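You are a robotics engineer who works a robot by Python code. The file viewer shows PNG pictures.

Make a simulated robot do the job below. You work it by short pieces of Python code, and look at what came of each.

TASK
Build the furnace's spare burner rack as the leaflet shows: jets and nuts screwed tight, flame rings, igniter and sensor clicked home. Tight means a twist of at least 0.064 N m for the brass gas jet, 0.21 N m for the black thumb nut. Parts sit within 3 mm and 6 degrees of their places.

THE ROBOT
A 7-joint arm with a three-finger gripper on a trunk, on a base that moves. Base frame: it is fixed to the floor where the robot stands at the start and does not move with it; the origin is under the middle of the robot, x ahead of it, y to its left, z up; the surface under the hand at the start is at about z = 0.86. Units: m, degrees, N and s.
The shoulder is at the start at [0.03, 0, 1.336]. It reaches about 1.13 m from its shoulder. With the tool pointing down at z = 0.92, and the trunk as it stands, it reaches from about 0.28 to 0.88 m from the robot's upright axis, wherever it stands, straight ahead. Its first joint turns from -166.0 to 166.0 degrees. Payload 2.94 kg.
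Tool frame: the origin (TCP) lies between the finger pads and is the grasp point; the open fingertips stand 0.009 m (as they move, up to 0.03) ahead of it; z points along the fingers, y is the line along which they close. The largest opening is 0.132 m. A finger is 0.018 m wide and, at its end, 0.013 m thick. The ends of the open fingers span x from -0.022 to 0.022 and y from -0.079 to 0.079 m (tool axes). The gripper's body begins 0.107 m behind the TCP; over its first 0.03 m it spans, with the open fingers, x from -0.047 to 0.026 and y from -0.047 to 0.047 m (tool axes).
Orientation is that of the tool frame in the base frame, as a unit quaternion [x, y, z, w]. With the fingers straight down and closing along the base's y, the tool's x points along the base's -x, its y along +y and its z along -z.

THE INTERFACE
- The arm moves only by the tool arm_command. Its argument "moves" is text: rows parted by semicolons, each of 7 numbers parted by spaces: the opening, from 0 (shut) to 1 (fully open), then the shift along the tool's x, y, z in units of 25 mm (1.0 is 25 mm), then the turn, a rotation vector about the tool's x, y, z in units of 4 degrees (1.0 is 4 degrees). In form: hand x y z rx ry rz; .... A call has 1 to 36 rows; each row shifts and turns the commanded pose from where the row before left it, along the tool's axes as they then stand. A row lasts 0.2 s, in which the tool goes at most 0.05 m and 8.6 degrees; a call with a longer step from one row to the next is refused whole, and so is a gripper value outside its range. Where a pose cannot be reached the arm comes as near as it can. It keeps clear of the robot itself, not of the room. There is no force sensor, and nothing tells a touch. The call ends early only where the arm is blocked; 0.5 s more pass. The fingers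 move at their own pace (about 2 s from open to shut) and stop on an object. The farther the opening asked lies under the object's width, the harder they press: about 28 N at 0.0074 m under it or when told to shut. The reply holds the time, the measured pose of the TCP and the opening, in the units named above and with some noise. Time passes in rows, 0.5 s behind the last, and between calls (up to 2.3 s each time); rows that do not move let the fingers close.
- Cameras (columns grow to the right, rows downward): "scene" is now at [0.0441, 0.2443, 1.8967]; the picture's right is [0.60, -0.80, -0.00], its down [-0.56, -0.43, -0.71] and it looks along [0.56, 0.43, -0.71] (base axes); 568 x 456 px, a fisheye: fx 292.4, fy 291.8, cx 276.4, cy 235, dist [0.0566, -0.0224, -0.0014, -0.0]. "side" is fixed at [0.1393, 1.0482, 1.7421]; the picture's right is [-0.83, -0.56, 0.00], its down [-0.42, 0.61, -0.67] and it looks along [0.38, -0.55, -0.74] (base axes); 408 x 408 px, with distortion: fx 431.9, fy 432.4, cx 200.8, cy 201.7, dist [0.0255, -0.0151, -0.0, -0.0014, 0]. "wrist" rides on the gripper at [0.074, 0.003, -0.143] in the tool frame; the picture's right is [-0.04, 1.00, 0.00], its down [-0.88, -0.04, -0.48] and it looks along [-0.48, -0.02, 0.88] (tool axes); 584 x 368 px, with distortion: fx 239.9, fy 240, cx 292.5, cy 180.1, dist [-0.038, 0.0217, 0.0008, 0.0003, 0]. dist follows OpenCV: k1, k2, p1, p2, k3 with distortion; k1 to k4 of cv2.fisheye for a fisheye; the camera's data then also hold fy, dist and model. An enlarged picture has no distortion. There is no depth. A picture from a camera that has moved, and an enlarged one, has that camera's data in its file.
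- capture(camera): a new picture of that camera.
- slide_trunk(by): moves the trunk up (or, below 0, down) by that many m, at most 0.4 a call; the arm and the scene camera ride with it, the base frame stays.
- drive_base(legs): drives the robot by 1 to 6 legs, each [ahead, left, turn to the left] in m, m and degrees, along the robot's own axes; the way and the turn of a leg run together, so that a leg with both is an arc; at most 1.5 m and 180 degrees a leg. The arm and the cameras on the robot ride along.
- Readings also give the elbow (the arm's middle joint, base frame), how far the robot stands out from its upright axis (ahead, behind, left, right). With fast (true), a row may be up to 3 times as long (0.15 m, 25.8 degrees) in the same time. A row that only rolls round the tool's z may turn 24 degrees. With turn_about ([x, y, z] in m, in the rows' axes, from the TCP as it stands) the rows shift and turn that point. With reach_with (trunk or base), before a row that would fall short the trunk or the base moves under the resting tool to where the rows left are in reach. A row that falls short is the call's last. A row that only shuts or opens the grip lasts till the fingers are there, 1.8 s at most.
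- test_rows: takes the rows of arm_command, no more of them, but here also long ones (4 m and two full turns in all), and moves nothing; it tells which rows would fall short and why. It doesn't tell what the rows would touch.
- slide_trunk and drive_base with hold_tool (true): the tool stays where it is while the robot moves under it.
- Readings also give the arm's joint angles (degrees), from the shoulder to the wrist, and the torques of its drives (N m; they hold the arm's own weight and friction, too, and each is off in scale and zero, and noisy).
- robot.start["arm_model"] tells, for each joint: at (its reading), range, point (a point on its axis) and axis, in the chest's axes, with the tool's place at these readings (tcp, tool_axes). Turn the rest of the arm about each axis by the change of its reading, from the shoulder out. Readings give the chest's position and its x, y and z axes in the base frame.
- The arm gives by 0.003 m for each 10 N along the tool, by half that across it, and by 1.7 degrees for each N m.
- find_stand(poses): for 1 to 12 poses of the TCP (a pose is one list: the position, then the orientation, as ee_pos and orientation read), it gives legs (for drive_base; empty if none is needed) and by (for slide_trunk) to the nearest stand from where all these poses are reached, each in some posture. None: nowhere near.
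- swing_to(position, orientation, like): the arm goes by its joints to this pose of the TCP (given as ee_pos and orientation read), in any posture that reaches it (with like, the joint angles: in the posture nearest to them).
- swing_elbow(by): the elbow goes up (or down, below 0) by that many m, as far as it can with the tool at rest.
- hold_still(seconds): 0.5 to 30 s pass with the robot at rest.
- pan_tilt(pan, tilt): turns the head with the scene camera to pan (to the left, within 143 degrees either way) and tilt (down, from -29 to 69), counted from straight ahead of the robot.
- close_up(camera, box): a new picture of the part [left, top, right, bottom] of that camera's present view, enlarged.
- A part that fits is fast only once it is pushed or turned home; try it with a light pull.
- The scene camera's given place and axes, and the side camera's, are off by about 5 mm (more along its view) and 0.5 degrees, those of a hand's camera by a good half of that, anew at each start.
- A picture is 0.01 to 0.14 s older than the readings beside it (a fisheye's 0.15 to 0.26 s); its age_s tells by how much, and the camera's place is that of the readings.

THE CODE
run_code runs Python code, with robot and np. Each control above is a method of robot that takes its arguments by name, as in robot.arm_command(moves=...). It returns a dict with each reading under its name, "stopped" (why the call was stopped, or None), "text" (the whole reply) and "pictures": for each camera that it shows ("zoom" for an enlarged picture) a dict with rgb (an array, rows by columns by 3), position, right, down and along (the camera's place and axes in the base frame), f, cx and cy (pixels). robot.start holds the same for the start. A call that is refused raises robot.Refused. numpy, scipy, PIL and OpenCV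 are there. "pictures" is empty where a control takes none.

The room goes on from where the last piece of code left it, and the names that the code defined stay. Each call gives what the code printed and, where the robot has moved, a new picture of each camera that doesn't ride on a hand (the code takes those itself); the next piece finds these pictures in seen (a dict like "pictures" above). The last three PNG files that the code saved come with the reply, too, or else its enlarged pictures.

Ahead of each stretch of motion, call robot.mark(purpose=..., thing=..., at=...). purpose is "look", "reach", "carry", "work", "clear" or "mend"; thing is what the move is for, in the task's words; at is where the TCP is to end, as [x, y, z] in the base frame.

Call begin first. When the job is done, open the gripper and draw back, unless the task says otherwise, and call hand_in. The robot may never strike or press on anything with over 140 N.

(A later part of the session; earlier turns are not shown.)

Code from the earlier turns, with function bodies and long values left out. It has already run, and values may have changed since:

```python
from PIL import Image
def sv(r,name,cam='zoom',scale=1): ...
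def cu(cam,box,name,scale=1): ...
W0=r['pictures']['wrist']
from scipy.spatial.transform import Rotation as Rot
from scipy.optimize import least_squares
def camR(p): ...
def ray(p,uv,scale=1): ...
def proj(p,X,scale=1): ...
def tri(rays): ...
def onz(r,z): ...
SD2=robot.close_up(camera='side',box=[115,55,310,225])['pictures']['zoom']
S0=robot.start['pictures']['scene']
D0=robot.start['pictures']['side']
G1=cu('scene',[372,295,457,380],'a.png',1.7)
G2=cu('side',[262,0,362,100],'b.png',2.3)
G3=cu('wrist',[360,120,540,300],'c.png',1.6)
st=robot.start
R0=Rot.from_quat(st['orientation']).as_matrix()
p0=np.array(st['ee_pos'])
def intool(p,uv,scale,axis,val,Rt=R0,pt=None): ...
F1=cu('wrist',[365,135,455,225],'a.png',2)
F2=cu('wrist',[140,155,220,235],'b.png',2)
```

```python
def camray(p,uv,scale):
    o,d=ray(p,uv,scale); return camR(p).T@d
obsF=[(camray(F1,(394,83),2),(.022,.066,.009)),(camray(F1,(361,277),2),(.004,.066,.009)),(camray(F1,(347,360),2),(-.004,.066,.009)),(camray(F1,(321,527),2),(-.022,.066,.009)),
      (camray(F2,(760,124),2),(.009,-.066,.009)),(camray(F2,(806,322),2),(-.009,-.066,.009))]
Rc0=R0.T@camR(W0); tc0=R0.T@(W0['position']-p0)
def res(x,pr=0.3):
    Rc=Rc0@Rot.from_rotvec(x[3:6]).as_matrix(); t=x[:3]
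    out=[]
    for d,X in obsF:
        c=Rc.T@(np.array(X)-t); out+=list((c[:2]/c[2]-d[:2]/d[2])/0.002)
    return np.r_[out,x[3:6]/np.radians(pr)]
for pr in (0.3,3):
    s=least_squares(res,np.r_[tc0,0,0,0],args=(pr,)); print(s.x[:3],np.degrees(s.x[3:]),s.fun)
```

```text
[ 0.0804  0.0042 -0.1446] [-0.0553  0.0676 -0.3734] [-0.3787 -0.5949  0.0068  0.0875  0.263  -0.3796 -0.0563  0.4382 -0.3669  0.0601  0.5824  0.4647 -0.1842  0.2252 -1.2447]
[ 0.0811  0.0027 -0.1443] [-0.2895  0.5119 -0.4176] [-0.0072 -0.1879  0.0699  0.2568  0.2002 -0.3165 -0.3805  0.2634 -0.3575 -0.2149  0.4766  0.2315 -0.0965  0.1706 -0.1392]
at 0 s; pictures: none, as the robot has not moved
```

```python
from PIL import ImageDraw
PT={}
for n,uv,z in [('b1',(423,606),.881),('b2',(390,380),.881),('b3',(523,364),.881),('b4',(305,311),.881),('o1',(243,549),.883),('o2',(304,444),.883),('o3',(626,375),.883),('o4',(404,242),.883),
   ('n1',(499,474),.881),('n2',(487,236),.881),('ig',(472,289),.91),('se',(518,234),.91),('j1',(474,671),.893),('j2',(531,594),.893),('j3',(583,521),.893),('j4',(631,455),.893),
   ('t1',(80,411),.983),('t2',(151,347),.983),('t3',(214,284),.983),('t4',(273,227),.983),('pA',(815,275),.877),('pB',(414,155),.877),('pc1',(741,244),.877),('pc2',(655,218),.877),('pc3',(573,193),.877),('pc4',(492,169),.877),('ps1',(689,242),.877),('ps2',(523,191),.877)]:
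    PT[n]=onz(ray(SD2,uv,2.2),z); print(n,PT[n])
PT.update(h1=np.array([0.5093,0.782,0.9045]),h2=np.array([0.4996,0.713,0.9045]),h3=np.array([0.4889,0.6439,0.9045]),h4=np.array([0.4784,0.5749,0.9045]),s1=np.array([0.5304,0.842,1.032]),s2=np.array([0.4806,0.5108,1.032]))
SIZE={'scene':(568,456),'side':(408,408),'wrist':(584,368)}
def zoomat(cam,X,full=None,k=6):
    if full is None: full=robot.capture(camera=cam)['pictures'][cam]
    u,v=proj(full,X)[0]; W,H=SIZE[cam]; w=W/k/2; h=H/k/2
    if cam=='scene': w=h=34*6/k
    if not(0<u<W and 0<v<H): return None
    u=min(max(u,w),W-w); v=min(max(v,h),H-h)
    p=robot.close_up(camera=cam,box=[int(round(u-w)),int(round(v-h)),int(round(u+w)),int(round(v+h))])['pictures']['zoom']
    p['cam']=cam
    return p
Z={}
for cam,full in [('scene',S0),('side',D0),('wrist',W0)]:
    for n,X in PT.items():
        p=zoomat(cam,X,full)
        if p is not None: Z[(cam,0,n)]=p
print(len(Z),{c:Z[(c,0,'j2')]['f'] for c in SIZE})
def crop(p,X,half,scale):
    u,v=proj(p,X)[0]; u=int(round(u));v=int(round(v))
    im=Image.fromarray(p['rgb']).crop((u-half,v-half,u+half,v+half)).resize((2*half*scale,2*half*scale),Image.LANCZOS)
    return im,(u-half,v-half)
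def sheet(ims,name,cols):
    w=max(i.width for i in ims);h=max(i.height for i in ims);rows=(len(ims)+cols-1)//cols
    S=Image.new('RGB',(w*cols,h*rows))
    for k,i in enumerate(ims): S.paste(i,((k%cols)*w,(k//cols)*h))
    S.save(name)
sheet([crop(Z[(c,0,n)],PT[n],50,3)[0] for c in SIZE for n in ['j1','j2','j3','j4']],'a.png',4)
sheet([crop(Z[(c,0,n)],PT[n],75,2)[0] for c in ['side','wrist'] for n in ['b2','o3','n1','ig']]+[crop(Z[(c,0,'se')],PT['se'],75,2)[0] for c in SIZE],'b.png',4)
sheet([crop(Z[(c,0,'t4')],PT['t4']-[0,0,.055],150,2)[0] for c in ['scene','side']],'c.png',2)
```

```text
b1 [0.623  0.3106 0.881 ]
b2 [0.7666 0.1376 0.881 ]
b3 [0.7    0.0702 0.881 ]
b4 [0.8623 0.1065 0.881 ]
o1 [0.7449 0.3339 0.883 ]
o2 [0.7738 0.2287 0.883 ]
o3 [0.6332 0.0426 0.883 ]
o4 [ 0.8502 -0.0026  0.883 ]
n1 [0.651  0.1789 0.881 ]
n2 [ 0.8047 -0.0467  0.881 ]
ig [0.756  0.0508 0.91  ]
se [ 0.765  -0.0247  0.91  ]
j1 [0.5609 0.3495 0.893 ]
j2 [0.5675 0.2748 0.893 ]
j3 [0.5754 0.1994 0.893 ]
j4 [0.5824 0.1259 0.893 ]
t1 [0.8293 0.3753 0.983 ]
t2 [0.8338 0.3023 0.983 ]
t3 [0.8422 0.2277 0.983 ]
t4 [0.8492 0.1547 0.983 ]
pA [ 0.5808 -0.1464  0.877 ]
pB [ 0.9157 -0.1132  0.877 ]
pc1 [ 0.6445 -0.1508  0.877 ]
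pc2 [ 0.7148 -0.1444  0.877 ]
pc3 [ 0.784  -0.1382  0.877 ]
pc4 [ 0.8539 -0.1312  0.877 ]
ps1 [ 0.678 -0.131  0.877]
ps2 [ 0.8174 -0.1187  0.877 ]
97 {'scene': 1968.0, 'side': 2592.2, 'wrist': 1409.1}
at 0 s; pictures: a.png, b.png, c.png
```

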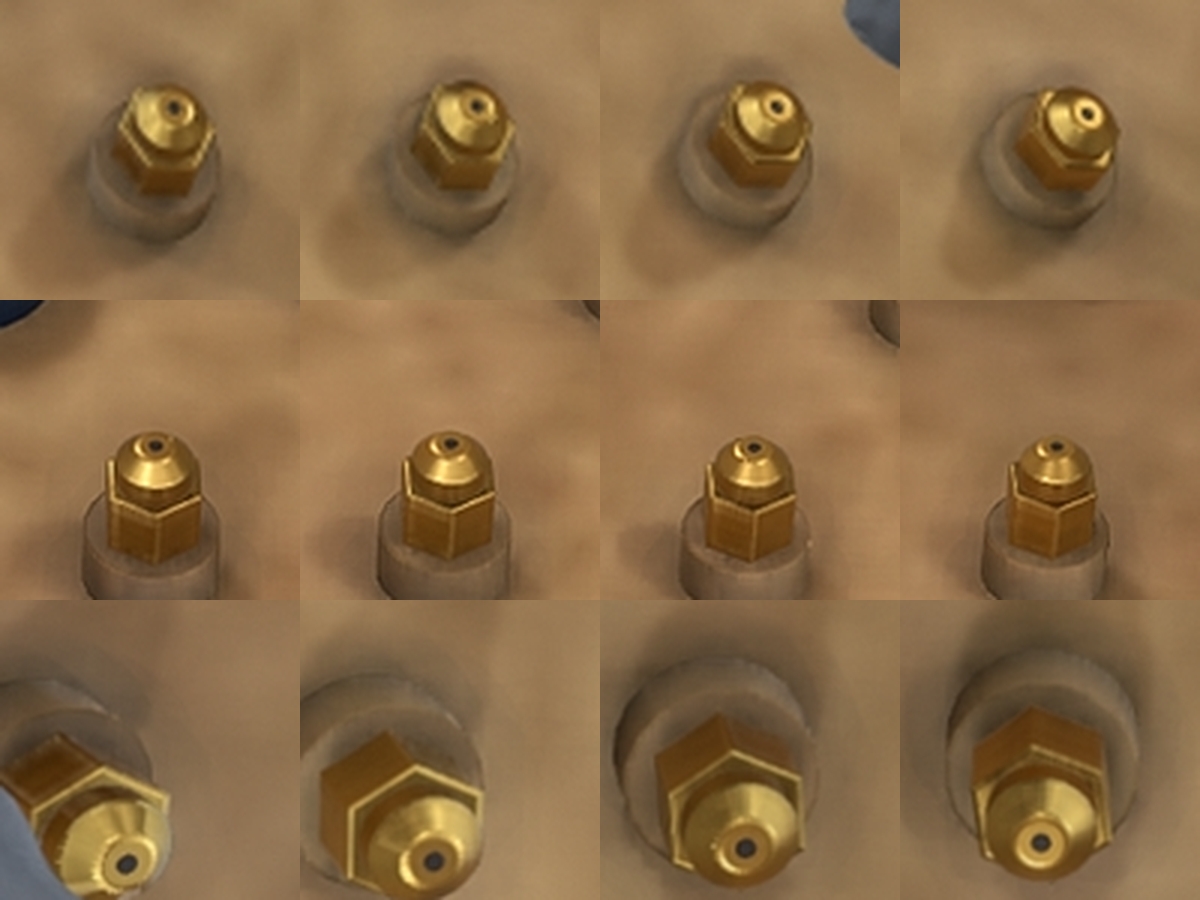

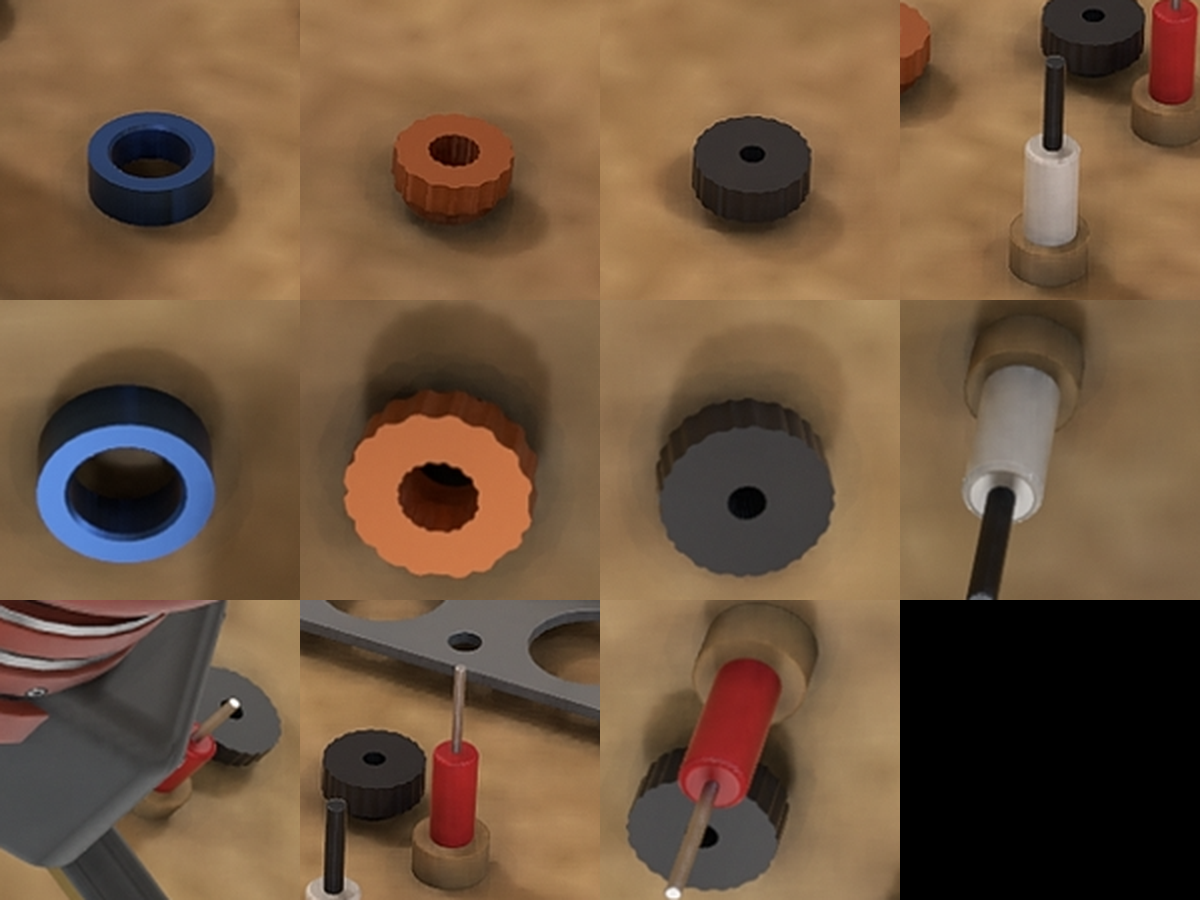

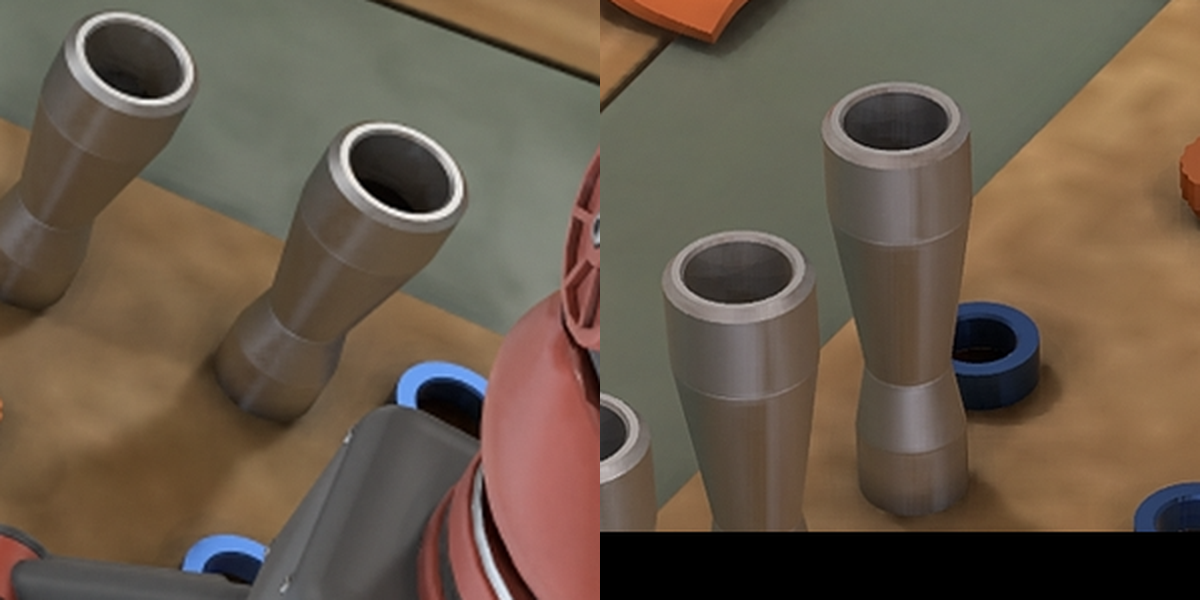

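```python
from scipy.ndimage import map_coordinates, gaussian_filter
from scipy.optimize import minimize
def chan(p,ch):
    a=p['rgb'].astype(float)
    if ch=='L': g=a.mean(2)
    elif ch=='B': g=a[...,2]-a[...,0]
    elif ch=='b': g=a[...,2]
    elif ch=='R': g=a[...,0]-a[...,2]
    elif ch=='r': g=a[...,0]
    elif ch=='O': g=a[...,0]-a[...,1]
    return gaussian_filter(g,0.8)
def fitcirc(p,X0,r0,pol=1,ch='L',search=0.006,dr=0.15,arc=(0,360),fixr=False,clip=25):
    # pol=+1: outside higher than inside. circle horizontal at X0[2], in p's own (given) pose
    g=chan(p,ch); X0=np.array(X0,float)
    th=np.radians(np.linspace(arc[0],arc[1],72,endpoint=False)); U=np.c_[np.cos(th),np.sin(th),0*th]
    Rc=camR(p); pos=np.array(p['position']); f=p['f']
    mm=np.linalg.norm(X0-pos)/f; e=1.2*mm
    def pr(X):
        c=(X-pos)@Rc; return c[...,0]/c[...,2]*f+p['cx'],c[...,1]/c[...,2]*f+p['cy']
    def sc(dx,dy,r):
        C=X0+np.stack([dx,dy,0*dx],-1)
        o=C[...,None,:]+U*(r+e); i=C[...,None,:]+U*(r-e)
        uo,vo=pr(o);ui,vi=pr(i)
        d=pol*(map_coordinates(g,[vo,uo],order=1,mode='nearest')-map_coordinates(g,[vi,ui],order=1,mode='nearest'))
        return (clip*np.tanh(d/clip)*0.7+0.3*d).mean(-1)
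    stp=max(mm*1.0,search/25); gx=np.arange(-search,search+1e-9,stp); DX,DY=np.meshgrid(gx,gx)
    best=(-1e9,)
    for r in ([r0] if fixr else np.arange(r0*(1-dr),r0*(1+dr)+1e-9,max(stp*0.8,r0*dr/5))):
        S=sc(DX,DY,r); k=np.unravel_index(S.argmax(),S.shape)
        if S[k]>best[0]: best=(S[k],DX[k],DY[k],r)
    x0=np.array(best[1:])/mm
    fn=lambda x:-sc(np.array(x[0]*mm),np.array(x[1]*mm),r0 if fixr else x[2]*mm)
    s=minimize(fn,x0,method='Nelder-Mead',options=dict(initial_simplex=np.vstack([x0,x0+np.eye(3)*0.7]),xatol=0.02,fatol=0.01))
    return X0+[s.x[0]*mm,s.x[1]*mm,0],(r0 if fixr else s.x[2]*mm),-s.fun
def drawc(p,items,X,half,scale):
    im,(u0,v0)=crop(p,X,half,scale); d=ImageDraw.Draw(im)
    th=np.linspace(0,2*np.pi,40)
    for it in items:
        C,r=it[0],it[1]; col=it[2] if len(it)>2 else (0,255,0)
        uv=(proj(p,np.array(C)+r*np.c_[np.cos(th),np.sin(th),0*th])-[u0,v0]+0.5)*scale-0.5
        for a in uv: d.ellipse([a[0]-.7,a[1]-.7,a[0]+.7,a[1]+.7],fill=col)
    return im
SPEC={'j':(0.0011,1,'r'),'b':(0.0158,-1,'B'),'o':(0.006,1,'r'),'n':(0.003,1,'L'),'t':(0.012,1,'L'),'h':(0.004,1,'L'),'pA':(0.0036,1,'b'),'pB':(0.0036,1,'b'),'ps':(0.0046,1,'b'),'pc':(0.0195,-1,'R')}
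def spec(n): return SPEC.get(n[:2]) or SPEC.get(n[0])
FIT={}
ims=[]
for (c,k,n),p in Z.items():
    if spec(n) is None: continue
    r0,pol,ch=spec(n)
    if n[0]=='b': r0,pol,ch=0.0158,-1,'b'
    C,r,s=fitcirc(p,PT[n],r0,pol,ch,search=0.014 if n[0]!='j' else 0.011,dr=0.12)
    FIT[(c,k,n)]=(C,r,s)
    half=int(0.024*p['f']/np.linalg.norm(C-p['position']))
    im=drawc(p,[(C,r)],C,half,3).resize((150,150),Image.LANCZOS); ImageDraw.Draw(im).text((2,2),f'{c} {n} {r*1000:.1f} {s:.0f}',fill=(255,255,255)); ims.append(im)
sheet(ims[:48],'a.png',8); sheet(ims[48:],'b.png',8)
```

```text
at 0 s; pictures: a.png, b.png
```

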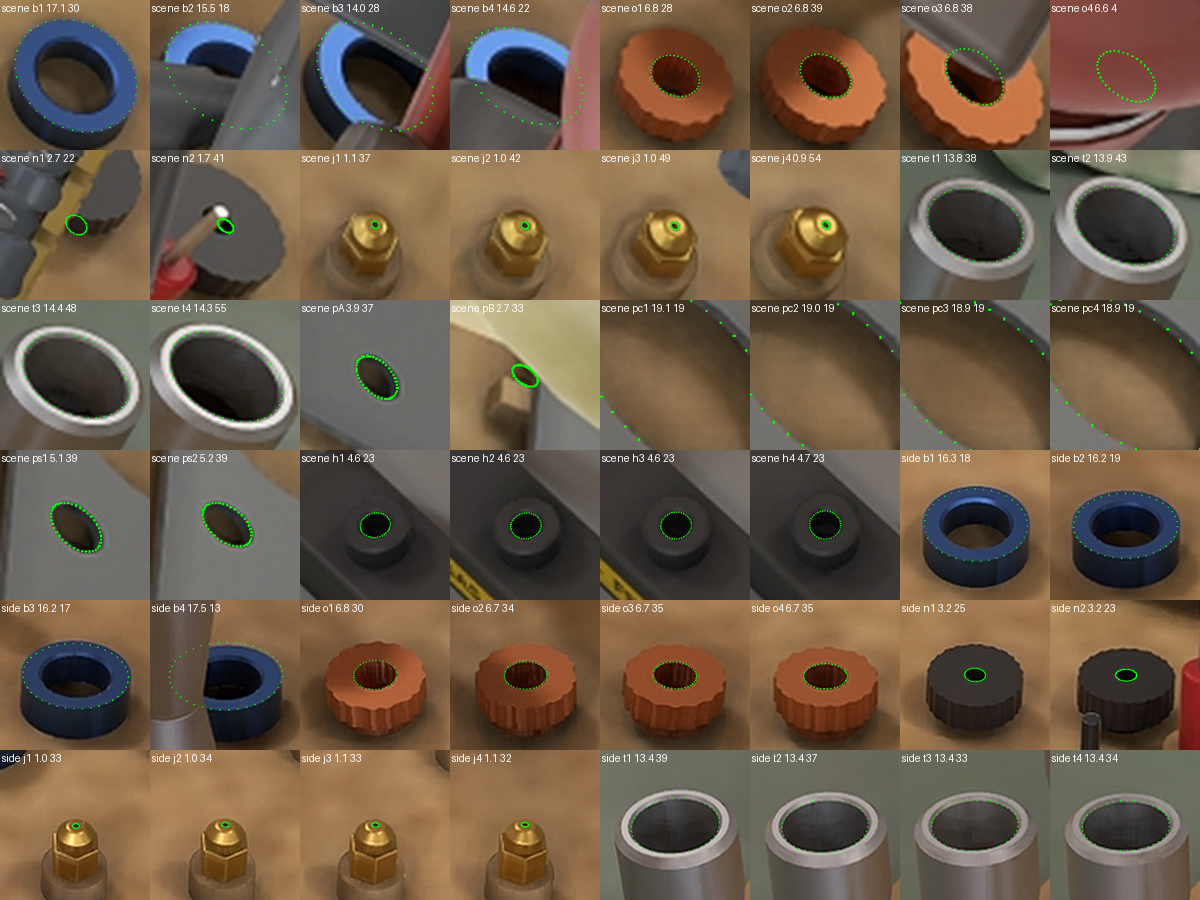

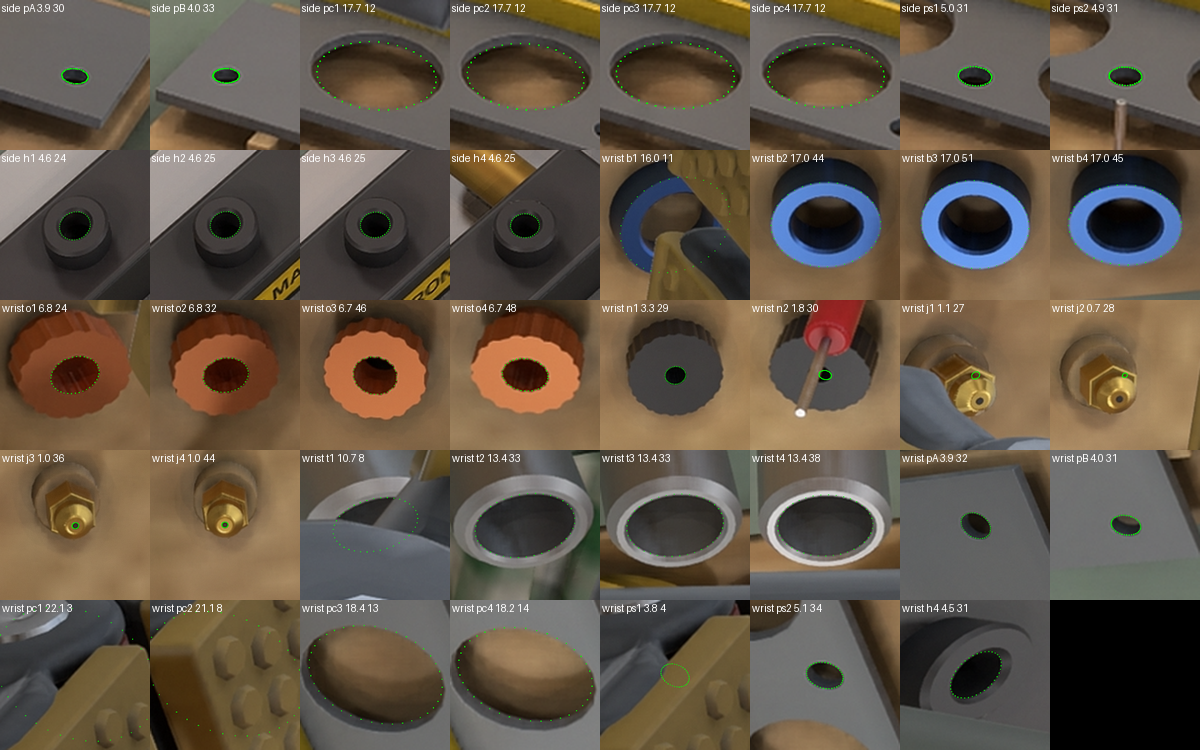

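```python
OBS=[]  # cam, view id, nominal pos, nominal R, dir in cam frame, point name, sigma(m at object)
def addobs(cam,vid,p,X,name,sig=0.00015):
    Rc=camR(p); c=Rc.T@(np.array(X)-p['position'])
    OBS[:]=[o for o in OBS if not(o[0]==cam and o[1]==vid and o[5]==name)]
    OBS.append((cam,vid,np.array(p['position']),Rc,c/np.linalg.norm(c),name,sig))
good={'scene':'b1 o1 o2 j1 j2 j3 j4 t1 t2 t3 t4 pA ps1 ps2 h1 h2 h3 h4','side':'b1 b2 b3 o1 o2 o3 o4 n1 n2 j1 j2 j3 j4 t1 t2 t3 t4 pA pB ps1 ps2 h1 h2 h3 h4','wrist':'b2 b3 b4 o1 o2 o3 o4 n1 j3 j4 t2 t3 t4 pA pB ps2'}
for n in ['j1','j2']:
    p=Z[('wrist',0,n)]; FIT[('wrist',0,n)]=fitcirc(p,FIT[('wrist',0,n)][0]+[0.007,0.002,0],0.001,1,'r',search=0.003); print(FIT[('wrist',0,n)])
good['wrist']+=' j1 j2'
for c in good:
    for n in good[c].split():
        addobs(c,0,Z[(c,0,n)],FIT[(c,0,n)][0],n,0.00012 if n[0] in 'jno' else 0.0003)
sheet([drawc(Z[('wrist',0,n)],[FIT[('wrist',0,n)][:2]],FIT[('wrist',0,n)][0],50,3) for n in ['j1','j2']],'a.png',2)
LOG=[]
def note(r):
    LOG.append({k:v for k,v in r.items() if k!='pictures'}); return r
robot.mark(purpose='reach',thing='brass gas jet',at=[0.548,0.402,1.161])
r=note(robot.drive_base(legs=[[0.07,0.27,0]])); print(r['text']); print(r['pictures'].keys())
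W1=robot.capture(camera='wrist')['pictures']['wrist']; Image.fromarray(W1['rgb']).resize((1168,736),Image.LANCZOS).save('w.png')
R1=Rot.from_quat(r['orientation']).as_matrix(); p1=np.array(r['ee_pos'])
print('cam in tool',R1.T@(W1['position']-p1), R1.T@camR(W1))
```

```text
(array([0.573 , 0.3496, 0.893 ]), np.float64(0.0010301362486266278), np.float64(45.09746859572689))
(array([0.5796, 0.2743, 0.893 ]), np.float64(0.001025762504100811), np.float64(34.35542737449194))
time: 2.6
ee_pos: [0.5461, 0.4002, 1.1608]
orientation: [-0.002, 1.0, -0.001, 0.0]
width: 0.1319
joint angles: [-16.2, 4.7, 26.6, 109.9, -0.1, 38.7, 16.3]
joint torques: [-0.24, -27.87, -14.63, -11.68, 0.11, -0.35, 0.06]
elbow: [0.2616, 0.3158, 1.7295]
trunk travel left (down, up): [-0.4, 0.14]
robot x, y, heading: [0.0678, 0.2653, 0.3]
stands out: [0.54, 0.279, 0.32, 0.27]
chest position: [0.0726, 0.2703, 1.3351]
chest axes: [[1.0, 0.0029, -0.0038], [-0.0029, 1.0, -0.0022], [0.0038, 0.0022, 1.0]]
head pan, tilt: [37.1, 44.7]
dict_keys([])
cam in tool [ 0.0726  0.0005 -0.1435] [[-0.0437 -0.8793 -0.4742]
 [ 0.999  -0.0385 -0.0207]
 [-0.     -0.4747  0.8802]]
at 3 s; pictures: scene, side, a.png, w.png
```

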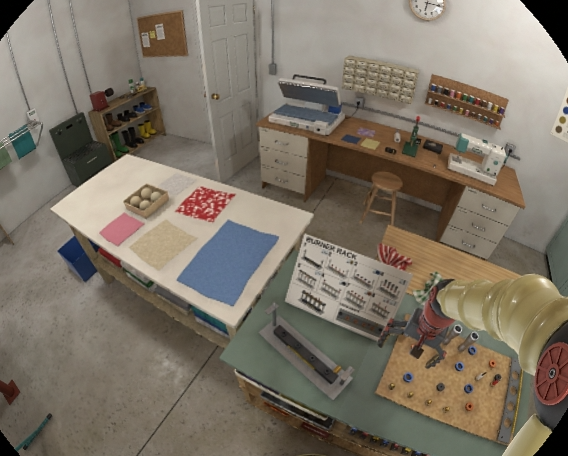

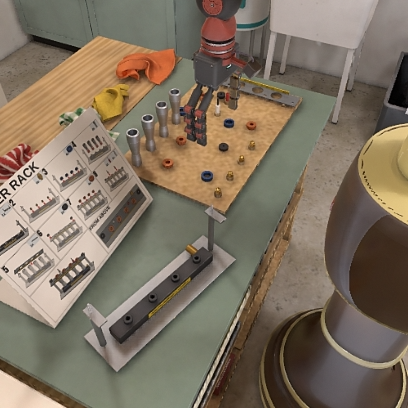

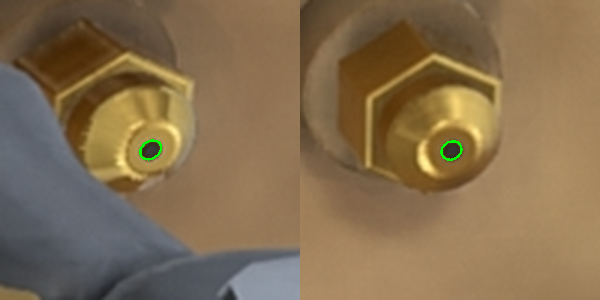

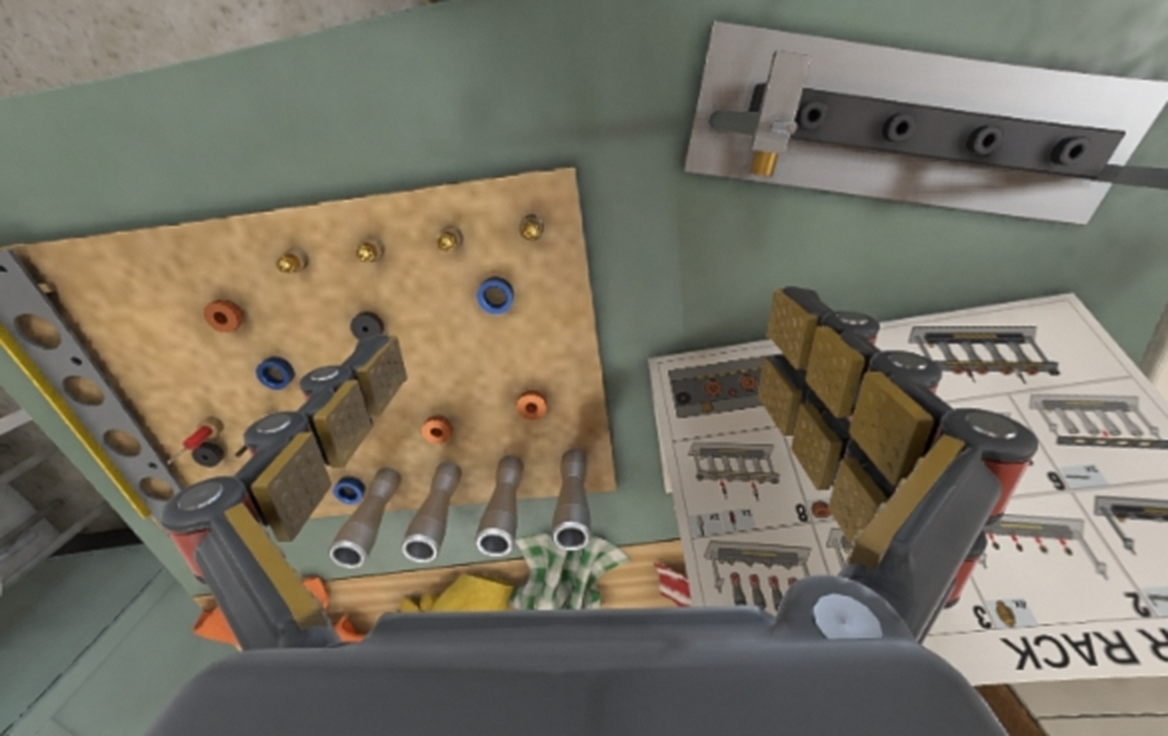

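```python
MNT={'scene':np.zeros(6),'side':np.zeros(6),'wrist':np.zeros(6)}
TC=np.array([0.0735,0.002,-0.143]); RC=Rc0.copy()   # nominal wrist camera in tool frame
def addobs(cam,vid,p,X,name,sig=0.00015):
    Rc=camR(p); c=Rc.T@(np.array(X)-p['position'])
    OBS[:]=[o for o in OBS if not(o[0]==cam and o[1]==vid and o[5]==name)]
    OBS.append((cam,vid,np.array(p.get('npos',p['position'])),p.get('nR',Rc),c/np.linalg.norm(c),name,sig))
VN={}
def corr(p,cam=None,vid=None):
    cam=cam or p['cam']; q=dict(p); q['cam']=cam
    npos=np.array(p.get('npos',p['position'])); nR=p.get('nR',camR(p)); m=MNT[cam]+VN.get((cam,vid),0)
    R=nR@Rot.from_rotvec(m[3:]).as_matrix()
    q.update(npos=npos,nR=nR,position=npos+nR@m[:3],right=R[:,0],down=R[:,1],along=R[:,2]); return q
def BA(vsig=(0.0003,0.05),verbose=True,fing=0.003):
    names=sorted({o[5] for o in OBS}); names=[n for n in names if sum(o[5]==n for o in OBS)>1]
    ob=[o for o in OBS if o[5] in names]
    views=sorted({(o[0],o[1]) for o in ob if o[0]!='side'},key=str); cams=['scene','side','wrist']
    ci=np.array([cams.index(o[0]) for o in ob]); vi=np.array([views.index((o[0],o[1])) if o[0]!='side' else len(views) for o in ob]); pi=np.array([names.index(o[5]) for o in ob])
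    POS=np.array([o[2] for o in ob]);RR=np.array([o[3] for o in ob]);D=np.array([o[4] for o in ob]);SG=np.array([o[6] for o in ob])
    E1=np.cross(D,[0,1,0]);E1/=np.linalg.norm(E1,axis=1)[:,None];E2=np.cross(D,E1)
    nv=len(views)
    ms=np.array([[.005,.005,.008]+[np.radians(.5)]*3]*2+[[.004,.004,.004]+[np.radians(.35)]*3])
    vs=np.array([vsig[0]]*3+[np.radians(vsig[1])]*3)
    def un(x): return x[:18].reshape(3,6),x[18:18+6*nv].reshape(nv,6),x[18+6*nv:].reshape(-1,3)
    def f(x):
        M,V,X=un(x); m=M[ci]+np.vstack([V,np.zeros(6)])[vi]
        c=np.einsum('nji,nj->ni',RR,X[pi]-POS)-m[:,:3]
        c=Rot.from_rotvec(m[:,3:]).inv().apply(c)
        out=[np.c_[(c*E1).sum(1)/SG,(c*E2).sum(1)/SG].ravel(),(M/ms).ravel(),(V/vs).ravel()]
        Rw=RC@Rot.from_rotvec(M[2,3:]).as_matrix(); tw=TC+RC@M[2,:3]
        for d,Xf in obsF:
            cc=Rw.T@(np.array(Xf)-tw); out.append((cc[:2]/cc[2]-d[:2]/d[2])/fing)
        return np.concatenate(out)
    x0=np.r_[np.array([MNT[c] for c in cams]).ravel(),np.array([VN.get(v,np.zeros(6)) for v in views]).ravel(),np.array([PT[n] for n in names]).ravel()]
    s=least_squares(f,x0,loss='soft_l1',f_scale=2,x_scale=1e-3)
    M,V,X=un(s.x)
    for c,m in zip(cams,M): MNT[c]=m
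    for v,m in zip(views,V): VN[v]=m
    for n,x in zip(names,X): PT[n]=x
    rr=s.fun[:2*len(ob)].reshape(-1,2)*SG[:,None]*1000
    if verbose:
        for c in cams: print(c,MNT[c][:3]*1000,np.degrees(MNT[c][3:]),'rms',np.sqrt((rr[ci==cams.index(c)]**2).mean()).round(3))
        for v in views[-12:]: print(v,VN[v][:3]*1000,np.degrees(VN[v][3:]))
        print('wrist in tool',TC+RC@MNT['wrist'][:3],'finger res',s.fun[-12:]*fing*170)
        print('big',[(o[0],o[1],o[5],r.round(2)) for o,r in zip(ob,rr) if np.abs(r).max()>3*o[6]*1000])
    return s
s=BA()
SPEC={'j':(0.00103,1,'r'),'b':(0.017,-1,'b'),'o':(0.00675,1,'r'),'n':(0.0032,1,'L'),'t':(0.0138,1,'L'),'h':(0.0046,1,'L'),'pA':(0.0039,1,'b'),'pB':(0.0039,1,'b'),'ps':(0.005,1,'b')}
def spec(n): return SPEC.get(n[:2]) or (SPEC.get(n[0]) if n[1].isdigit() else None)
def survey(cam,vid,names,search=0.003,fname='a.png',cols=8):
    full=corr(robot.capture(camera=cam)['pictures'][cam],cam); ims=[]
    for n in names:
        if ((PT[n]-full['position'])@camR(full))[2]<0.05: continue
        p=zoomat(cam,PT[n],full)
        if p is None: continue
        p=corr(p); Z[(cam,vid,n)]=p
        if spec(n) is None: continue
        r0,pol,ch=spec(n)
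        C,r,sc=fitcirc(p,PT[n],r0,pol,ch,search=search,dr=0.08); FIT[(cam,vid,n)]=(C,r,sc)
        half=int((0.024 if n[0] in 'bt' else 0.014)*p['f']/np.linalg.norm(C-p['position']))
        im=drawc(p,[(C,r)],C,half,max(1,int(150/half))).resize((150,150),Image.LANCZOS); d=(C-PT[n])*1000
        ImageDraw.Draw(im).text((2,2),f'{n} {r*1000:.1f} {sc:.0f} {d[0]:.1f},{d[1]:.1f}',fill=(255,255,255)); ims.append(im)
    if ims: sheet(ims,fname,min(cols,len(ims)))
def accept(cam,vid,names):
    for n in (names.split() if isinstance(names,str) else names):
        addobs(cam,vid,Z[(cam,vid,n)],FIT[(cam,vid,n)][0],n,0.00012 if n[0] in 'jno' else 0.00025)
survey('scene',1,list(PT),0.004,'a.png'); survey('wrist',1,list(PT),0.004,'b.png')
```

```text
scene [2.5362 4.6842 5.4608] [ 0.0291 -0.1685  0.3218] rms 0.077
side [-2.6505  1.9059 -3.5421] [ 0.1032 -0.0725  0.0759] rms 0.049
wrist [ 1.8856 -4.7397 -4.7329] [ 0.1533  0.075  -0.3879] rms 0.066
('scene', 0) [0.0089 0.0153 0.0073] [ 0.0003 -0.0017  0.0031]
('wrist', 0) [-0.0018  0.0048 -0.0166] [ 0.0016 -0.0006 -0.0028]
wrist in tool [ 0.0798  0.0042 -0.1449] finger res [-0.1417 -0.2386  0.008   0.0156  0.1023 -0.1304  0.0075  0.1813 -0.1083 -0.027   0.1884  0.1444]
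big []
at 3 s; pictures: a.png, b.png
```

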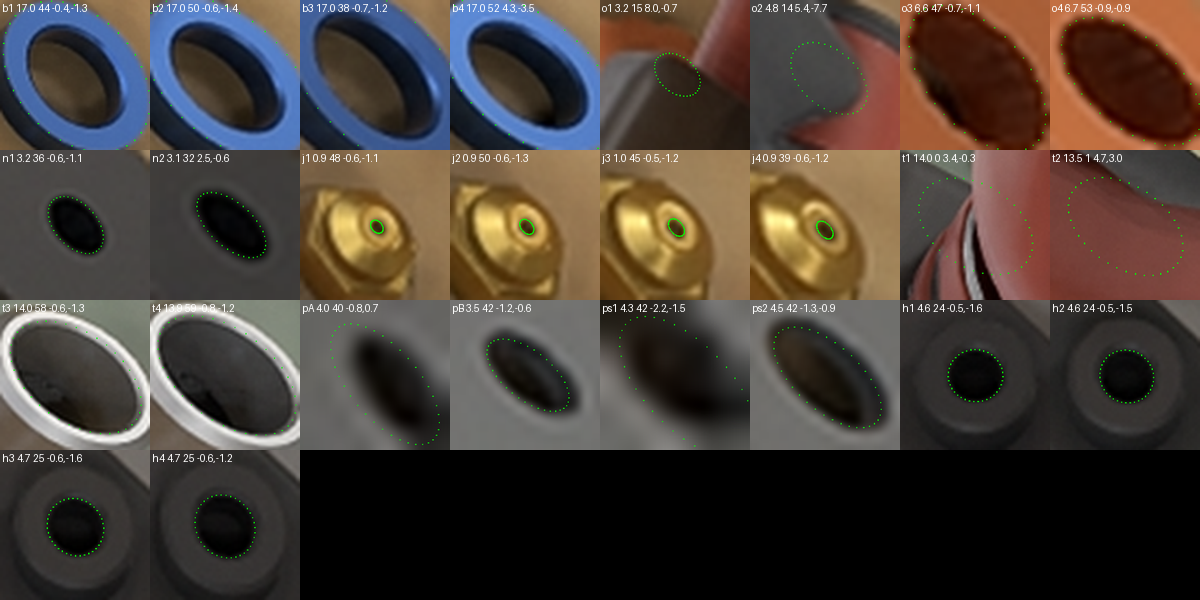

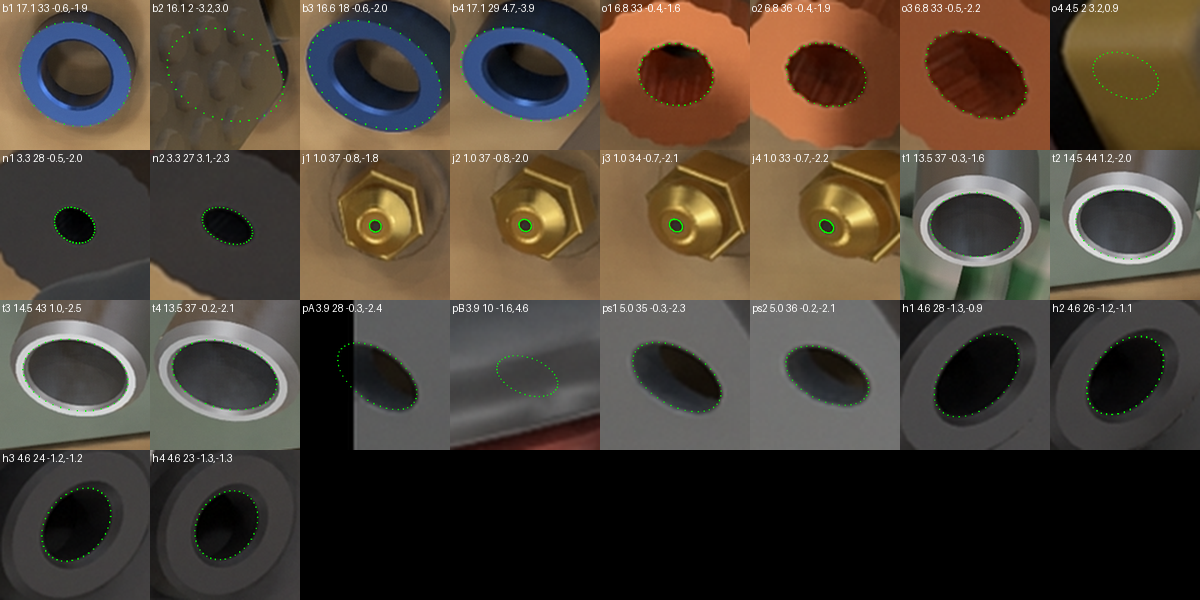

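```python
accept('scene',1,'b1 b2 b3 b4 o3 o4 n1 n2 j1 j2 j3 j4 h1 h2 h3 h4')
accept('wrist',1,'b1 b4 o1 o2 o3 n1 n2 j1 j2 j3 j4 t1 t4 ps1 ps2 h1 h2 h3 h4')
s=BA(vsig=(0.0005,0.1))
for n in sorted(PT): print(n,PT[n])
print(np.linalg.norm(np.diff([PT[f'h{i}'] for i in (1,2,3,4)],axis=0),axis=1),np.linalg.norm(np.diff([PT[f'j{i}'] for i in (1,2,3,4)],axis=0),axis=1),np.linalg.norm(PT['pA']-PT['pB']))
```

```text
scene [4.0142 6.5823 8.1135] [ 0.0572 -0.159   0.2945] rms 0.077
side [ 0.1575 -0.8356  1.7192] [ 0.0951 -0.1098  0.0834] rms 0.063
wrist [ 1.8866 -4.8306 -4.74  ] [ 0.1243  0.0772 -0.3768] rms 0.051
('scene', 0) [0.0831 0.0817 0.1997] [ 0.0022 -0.0116  0.013 ]
('scene', 1) [-0.0456 -0.0264 -0.1699] [ 0.0001  0.0053 -0.0017]
('wrist', 0) [-0.1316 -0.0361 -0.4539] [ 0.0052  0.0227 -0.0155]
('wrist', 1) [0.183  0.0524 0.3801] [-0.0016 -0.0173  0.008 ]
wrist in tool [ 0.0799  0.0042 -0.1449] finger res [-0.1533 -0.2425 -0.0034  0.0081  0.091  -0.1398 -0.0032  0.1669 -0.1178 -0.0094  0.1848  0.1566]
big []
b1 [0.6255 0.3106 0.8812]
b2 [0.7701 0.1363 0.8815]
b3 [0.7027 0.0684 0.8812]
b4 [0.866  0.1035 0.8822]
h1 [0.5105 0.7805 0.9035]
h2 [0.4999 0.7116 0.9033]
h3 [0.4893 0.6425 0.9032]
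h4 [0.4788 0.5736 0.903 ]
ig [0.756  0.0508 0.91  ]
j1 [0.5625 0.3503 0.8979]
j2 [0.5697 0.2759 0.8979]
j3 [0.5768 0.2014 0.8979]
j4 [0.584  0.127  0.8975]
n1 [0.6518 0.1814 0.8849]
n2 [ 0.8047 -0.0446  0.8849]
o1 [0.7465 0.3352 0.8864]
o2 [0.7758 0.229  0.8862]
o3 [0.6348 0.0426 0.8855]
o4 [ 0.8517 -0.002   0.8859]
pA [ 0.5816 -0.1415  0.8809]
pB [ 0.9154 -0.1097  0.8816]
pc1 [ 0.6445 -0.1508  0.877 ]
pc2 [ 0.7148 -0.1444  0.877 ]
pc3 [ 0.784  -0.1382  0.877 ]
pc4 [ 0.8539 -0.1312  0.877 ]
ps1 [ 0.6786 -0.1281  0.8812]
ps2 [ 0.8177 -0.115   0.8814]
s1 [0.5304 0.842  1.032 ]
s2 [0.4806 0.5108 1.032 ]
se [ 0.765  -0.0247  0.91  ]
t1 [0.8303 0.3759 0.9844]
t2 [0.8374 0.3014 0.9843]
t3 [0.8448 0.227  0.9842]
t4 [0.8519 0.1526 0.9841]
[0.0697 0.0699 0.0697] [0.0747 0.0748 0.0748] 0.33525592895548423
at 3 s; pictures: none, as the robot has not moved
```

```python
def ZZ(c,v,n): return corr(Z[(c,v,n)],c,v)
def view(p,X,halfmm,size=450):
    half=int(halfmm/1000*p['f']/np.linalg.norm(np.array(X)-p['position']))
    u,v=proj(p,X)[0]; u=int(round(u));v=int(round(v))
    im=Image.fromarray(p['rgb']).crop((u-half,v-half,u+half,v+half)).resize((size,size),Image.BICUBIC)
    sc=size/(2*half)
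    q=dict(p); q['f']=p['f']*sc; q['cx']=(p['cx']-(u-half)+0.5)*sc-0.5; q['cy']=(p['cy']-(v-half)+0.5)*sc-0.5; q['rgb']=np.array(im); 
    return q
def over(q,polys,col=(0,255,0),dots=False):
    im=Image.fromarray(q['rgb']); d=ImageDraw.Draw(im)
    for P in polys:
        uv=proj(q,P)
        if dots or len(uv)==1:
            for a in uv: d.ellipse([a[0]-1,a[1]-1,a[0]+1,a[1]+1],fill=col)
        else: d.line([tuple(a) for a in uv],fill=col,width=1)
    return im
def circ(C,r,n=36,a0=0,z=None):
    th=np.radians(a0)+np.linspace(0,2*np.pi,n+1); C=np.array(C,float)
    if z is not None: C[2]=z
    return C+r*np.c_[np.cos(th),np.sin(th),0*th]
V1=[view(ZZ(*k),PT[k[2]]-[0,0,.012],19) for k in [('side',0,'j1'),('wrist',1,'j1'),('wrist',0,'j3'),('side',0,'h2'),('wrist',1,'h2'),('scene',1,'h2')]]
sheet([Image.fromarray(q['rgb']) for q in V1],'a.png',3)
```

```text
at 3 s; pictures: a.png
```

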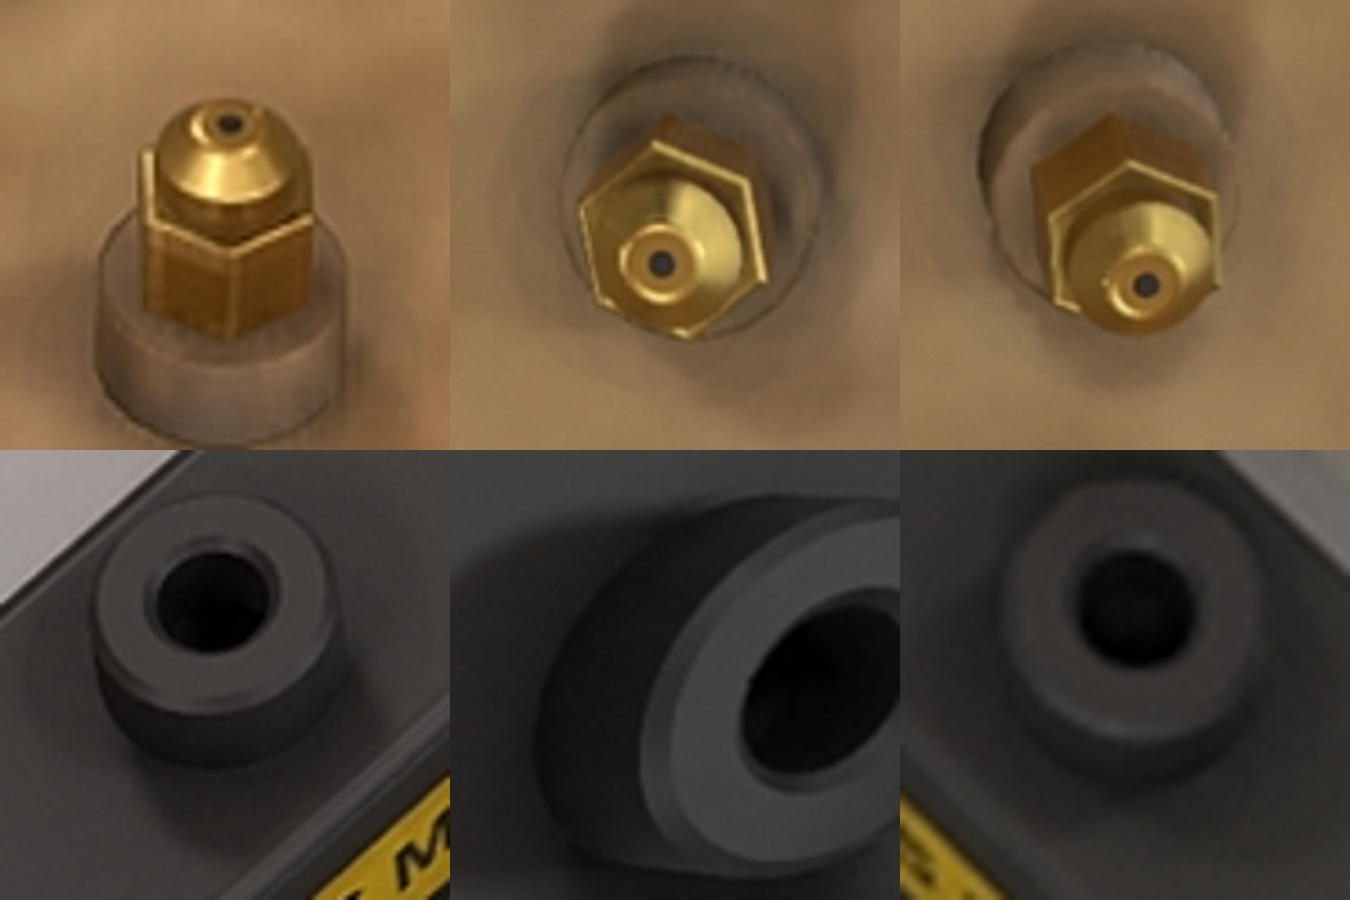

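```python
J=PT['j1']
def oncyl(q,uv,C,r):
    o,d=ray(q,uv); a=d[:2]@d[:2]; b=2*d[:2]@(o[:2]-C[:2]); c=((o[:2]-C[:2])**2).sum()-r*r
    t=(-b-np.sqrt(max(b*b-4*a*c,0)))/(2*a); return o+t*d
for z in (0.888,0.889,0.890):
    P=np.array([onz(ray(V1[1],(u-450,v)),z) for u,v in [(655,139),(751,180),(768,282),(689,338),(595,299),(579,207)]])
    c=P.mean(0); print(z,(c-J)*1000,np.linalg.norm(P-c,axis=1)*1000,np.degrees(np.arctan2(*(P-c)[:,1::-1].T))%60)
print('hex top',oncyl(V1[0],(238,247),J,0.008),'hex bottom',oncyl(V1[0],(232,342),J,0.008))
print('holder',oncyl(V1[0],(222,365),J,0.0105),oncyl(V1[0],(220,445),J,0.0105))
H=PT['h2']
print('boss w',np.linalg.norm(onz(ray(V1[3],(91,160)),.903)-onz(ray(V1[3],(343,160)),.903)),oncyl(V1[3],(215,700-450),H,0.0095),oncyl(V1[3],(215,714-450),H,0.0105),oncyl(V1[3],(220,768-450),H,0.0105))
print('chamfer',np.linalg.norm(onz(ray(V1[3],(143,150)),.904)-onz(ray(V1[3],(287,150)),.904)))
ims=[]
for q,k in zip(V1[:3],['j1','j1','j3']):
    ims.append(over(q,[circ(PT[k],.0081,6,49,z=.8885),circ(PT[k],.0081,6,49,z=.8765),circ(PT[k],.0105,z=.8765),circ(PT[k],.0105,z=.8665)]))
for q in V1[3:]: ims.append(over(q,[circ(H,.006,z=.9042),circ(H,.0105,z=.9032),circ(H,.0105,z=.8945),circ(H,.0047)],dots=True))
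sheet(ims,'a.png',3)
```

```text
0.888 [ 0.5792 -0.2184 -9.9311] [8.1324 8.1285 8.1731 7.8231 8.0173 7.8576] [4.9935 4.8104 4.6577 4.5667 3.3458 7.8557]
0.889 [ 0.3501 -0.0916 -8.9311] [8.1129 8.109  8.1535 7.8044 7.9981 7.8388] [4.9935 4.8104 4.6577 4.5667 3.3458 7.8557]
0.89 [ 0.1209  0.0352 -7.9311] [8.0935 8.0896 8.134  7.7857 7.9789 7.82  ] [4.9935 4.8104 4.6577 4.5667 3.3458 7.8557]
hex top [0.5574 0.3564 0.8917] hex bottom [0.5576 0.3565 0.8803]
holder [0.5569 0.3591 0.8802] [0.5568 0.3591 0.8704]
boss w 0.020360663171034448 [0.4938 0.7188 0.9044] [0.4932 0.7196 0.904 ] [0.4934 0.7198 0.8953]
chamfer 0.011628318614587189
at 3 s; pictures: a.png
```

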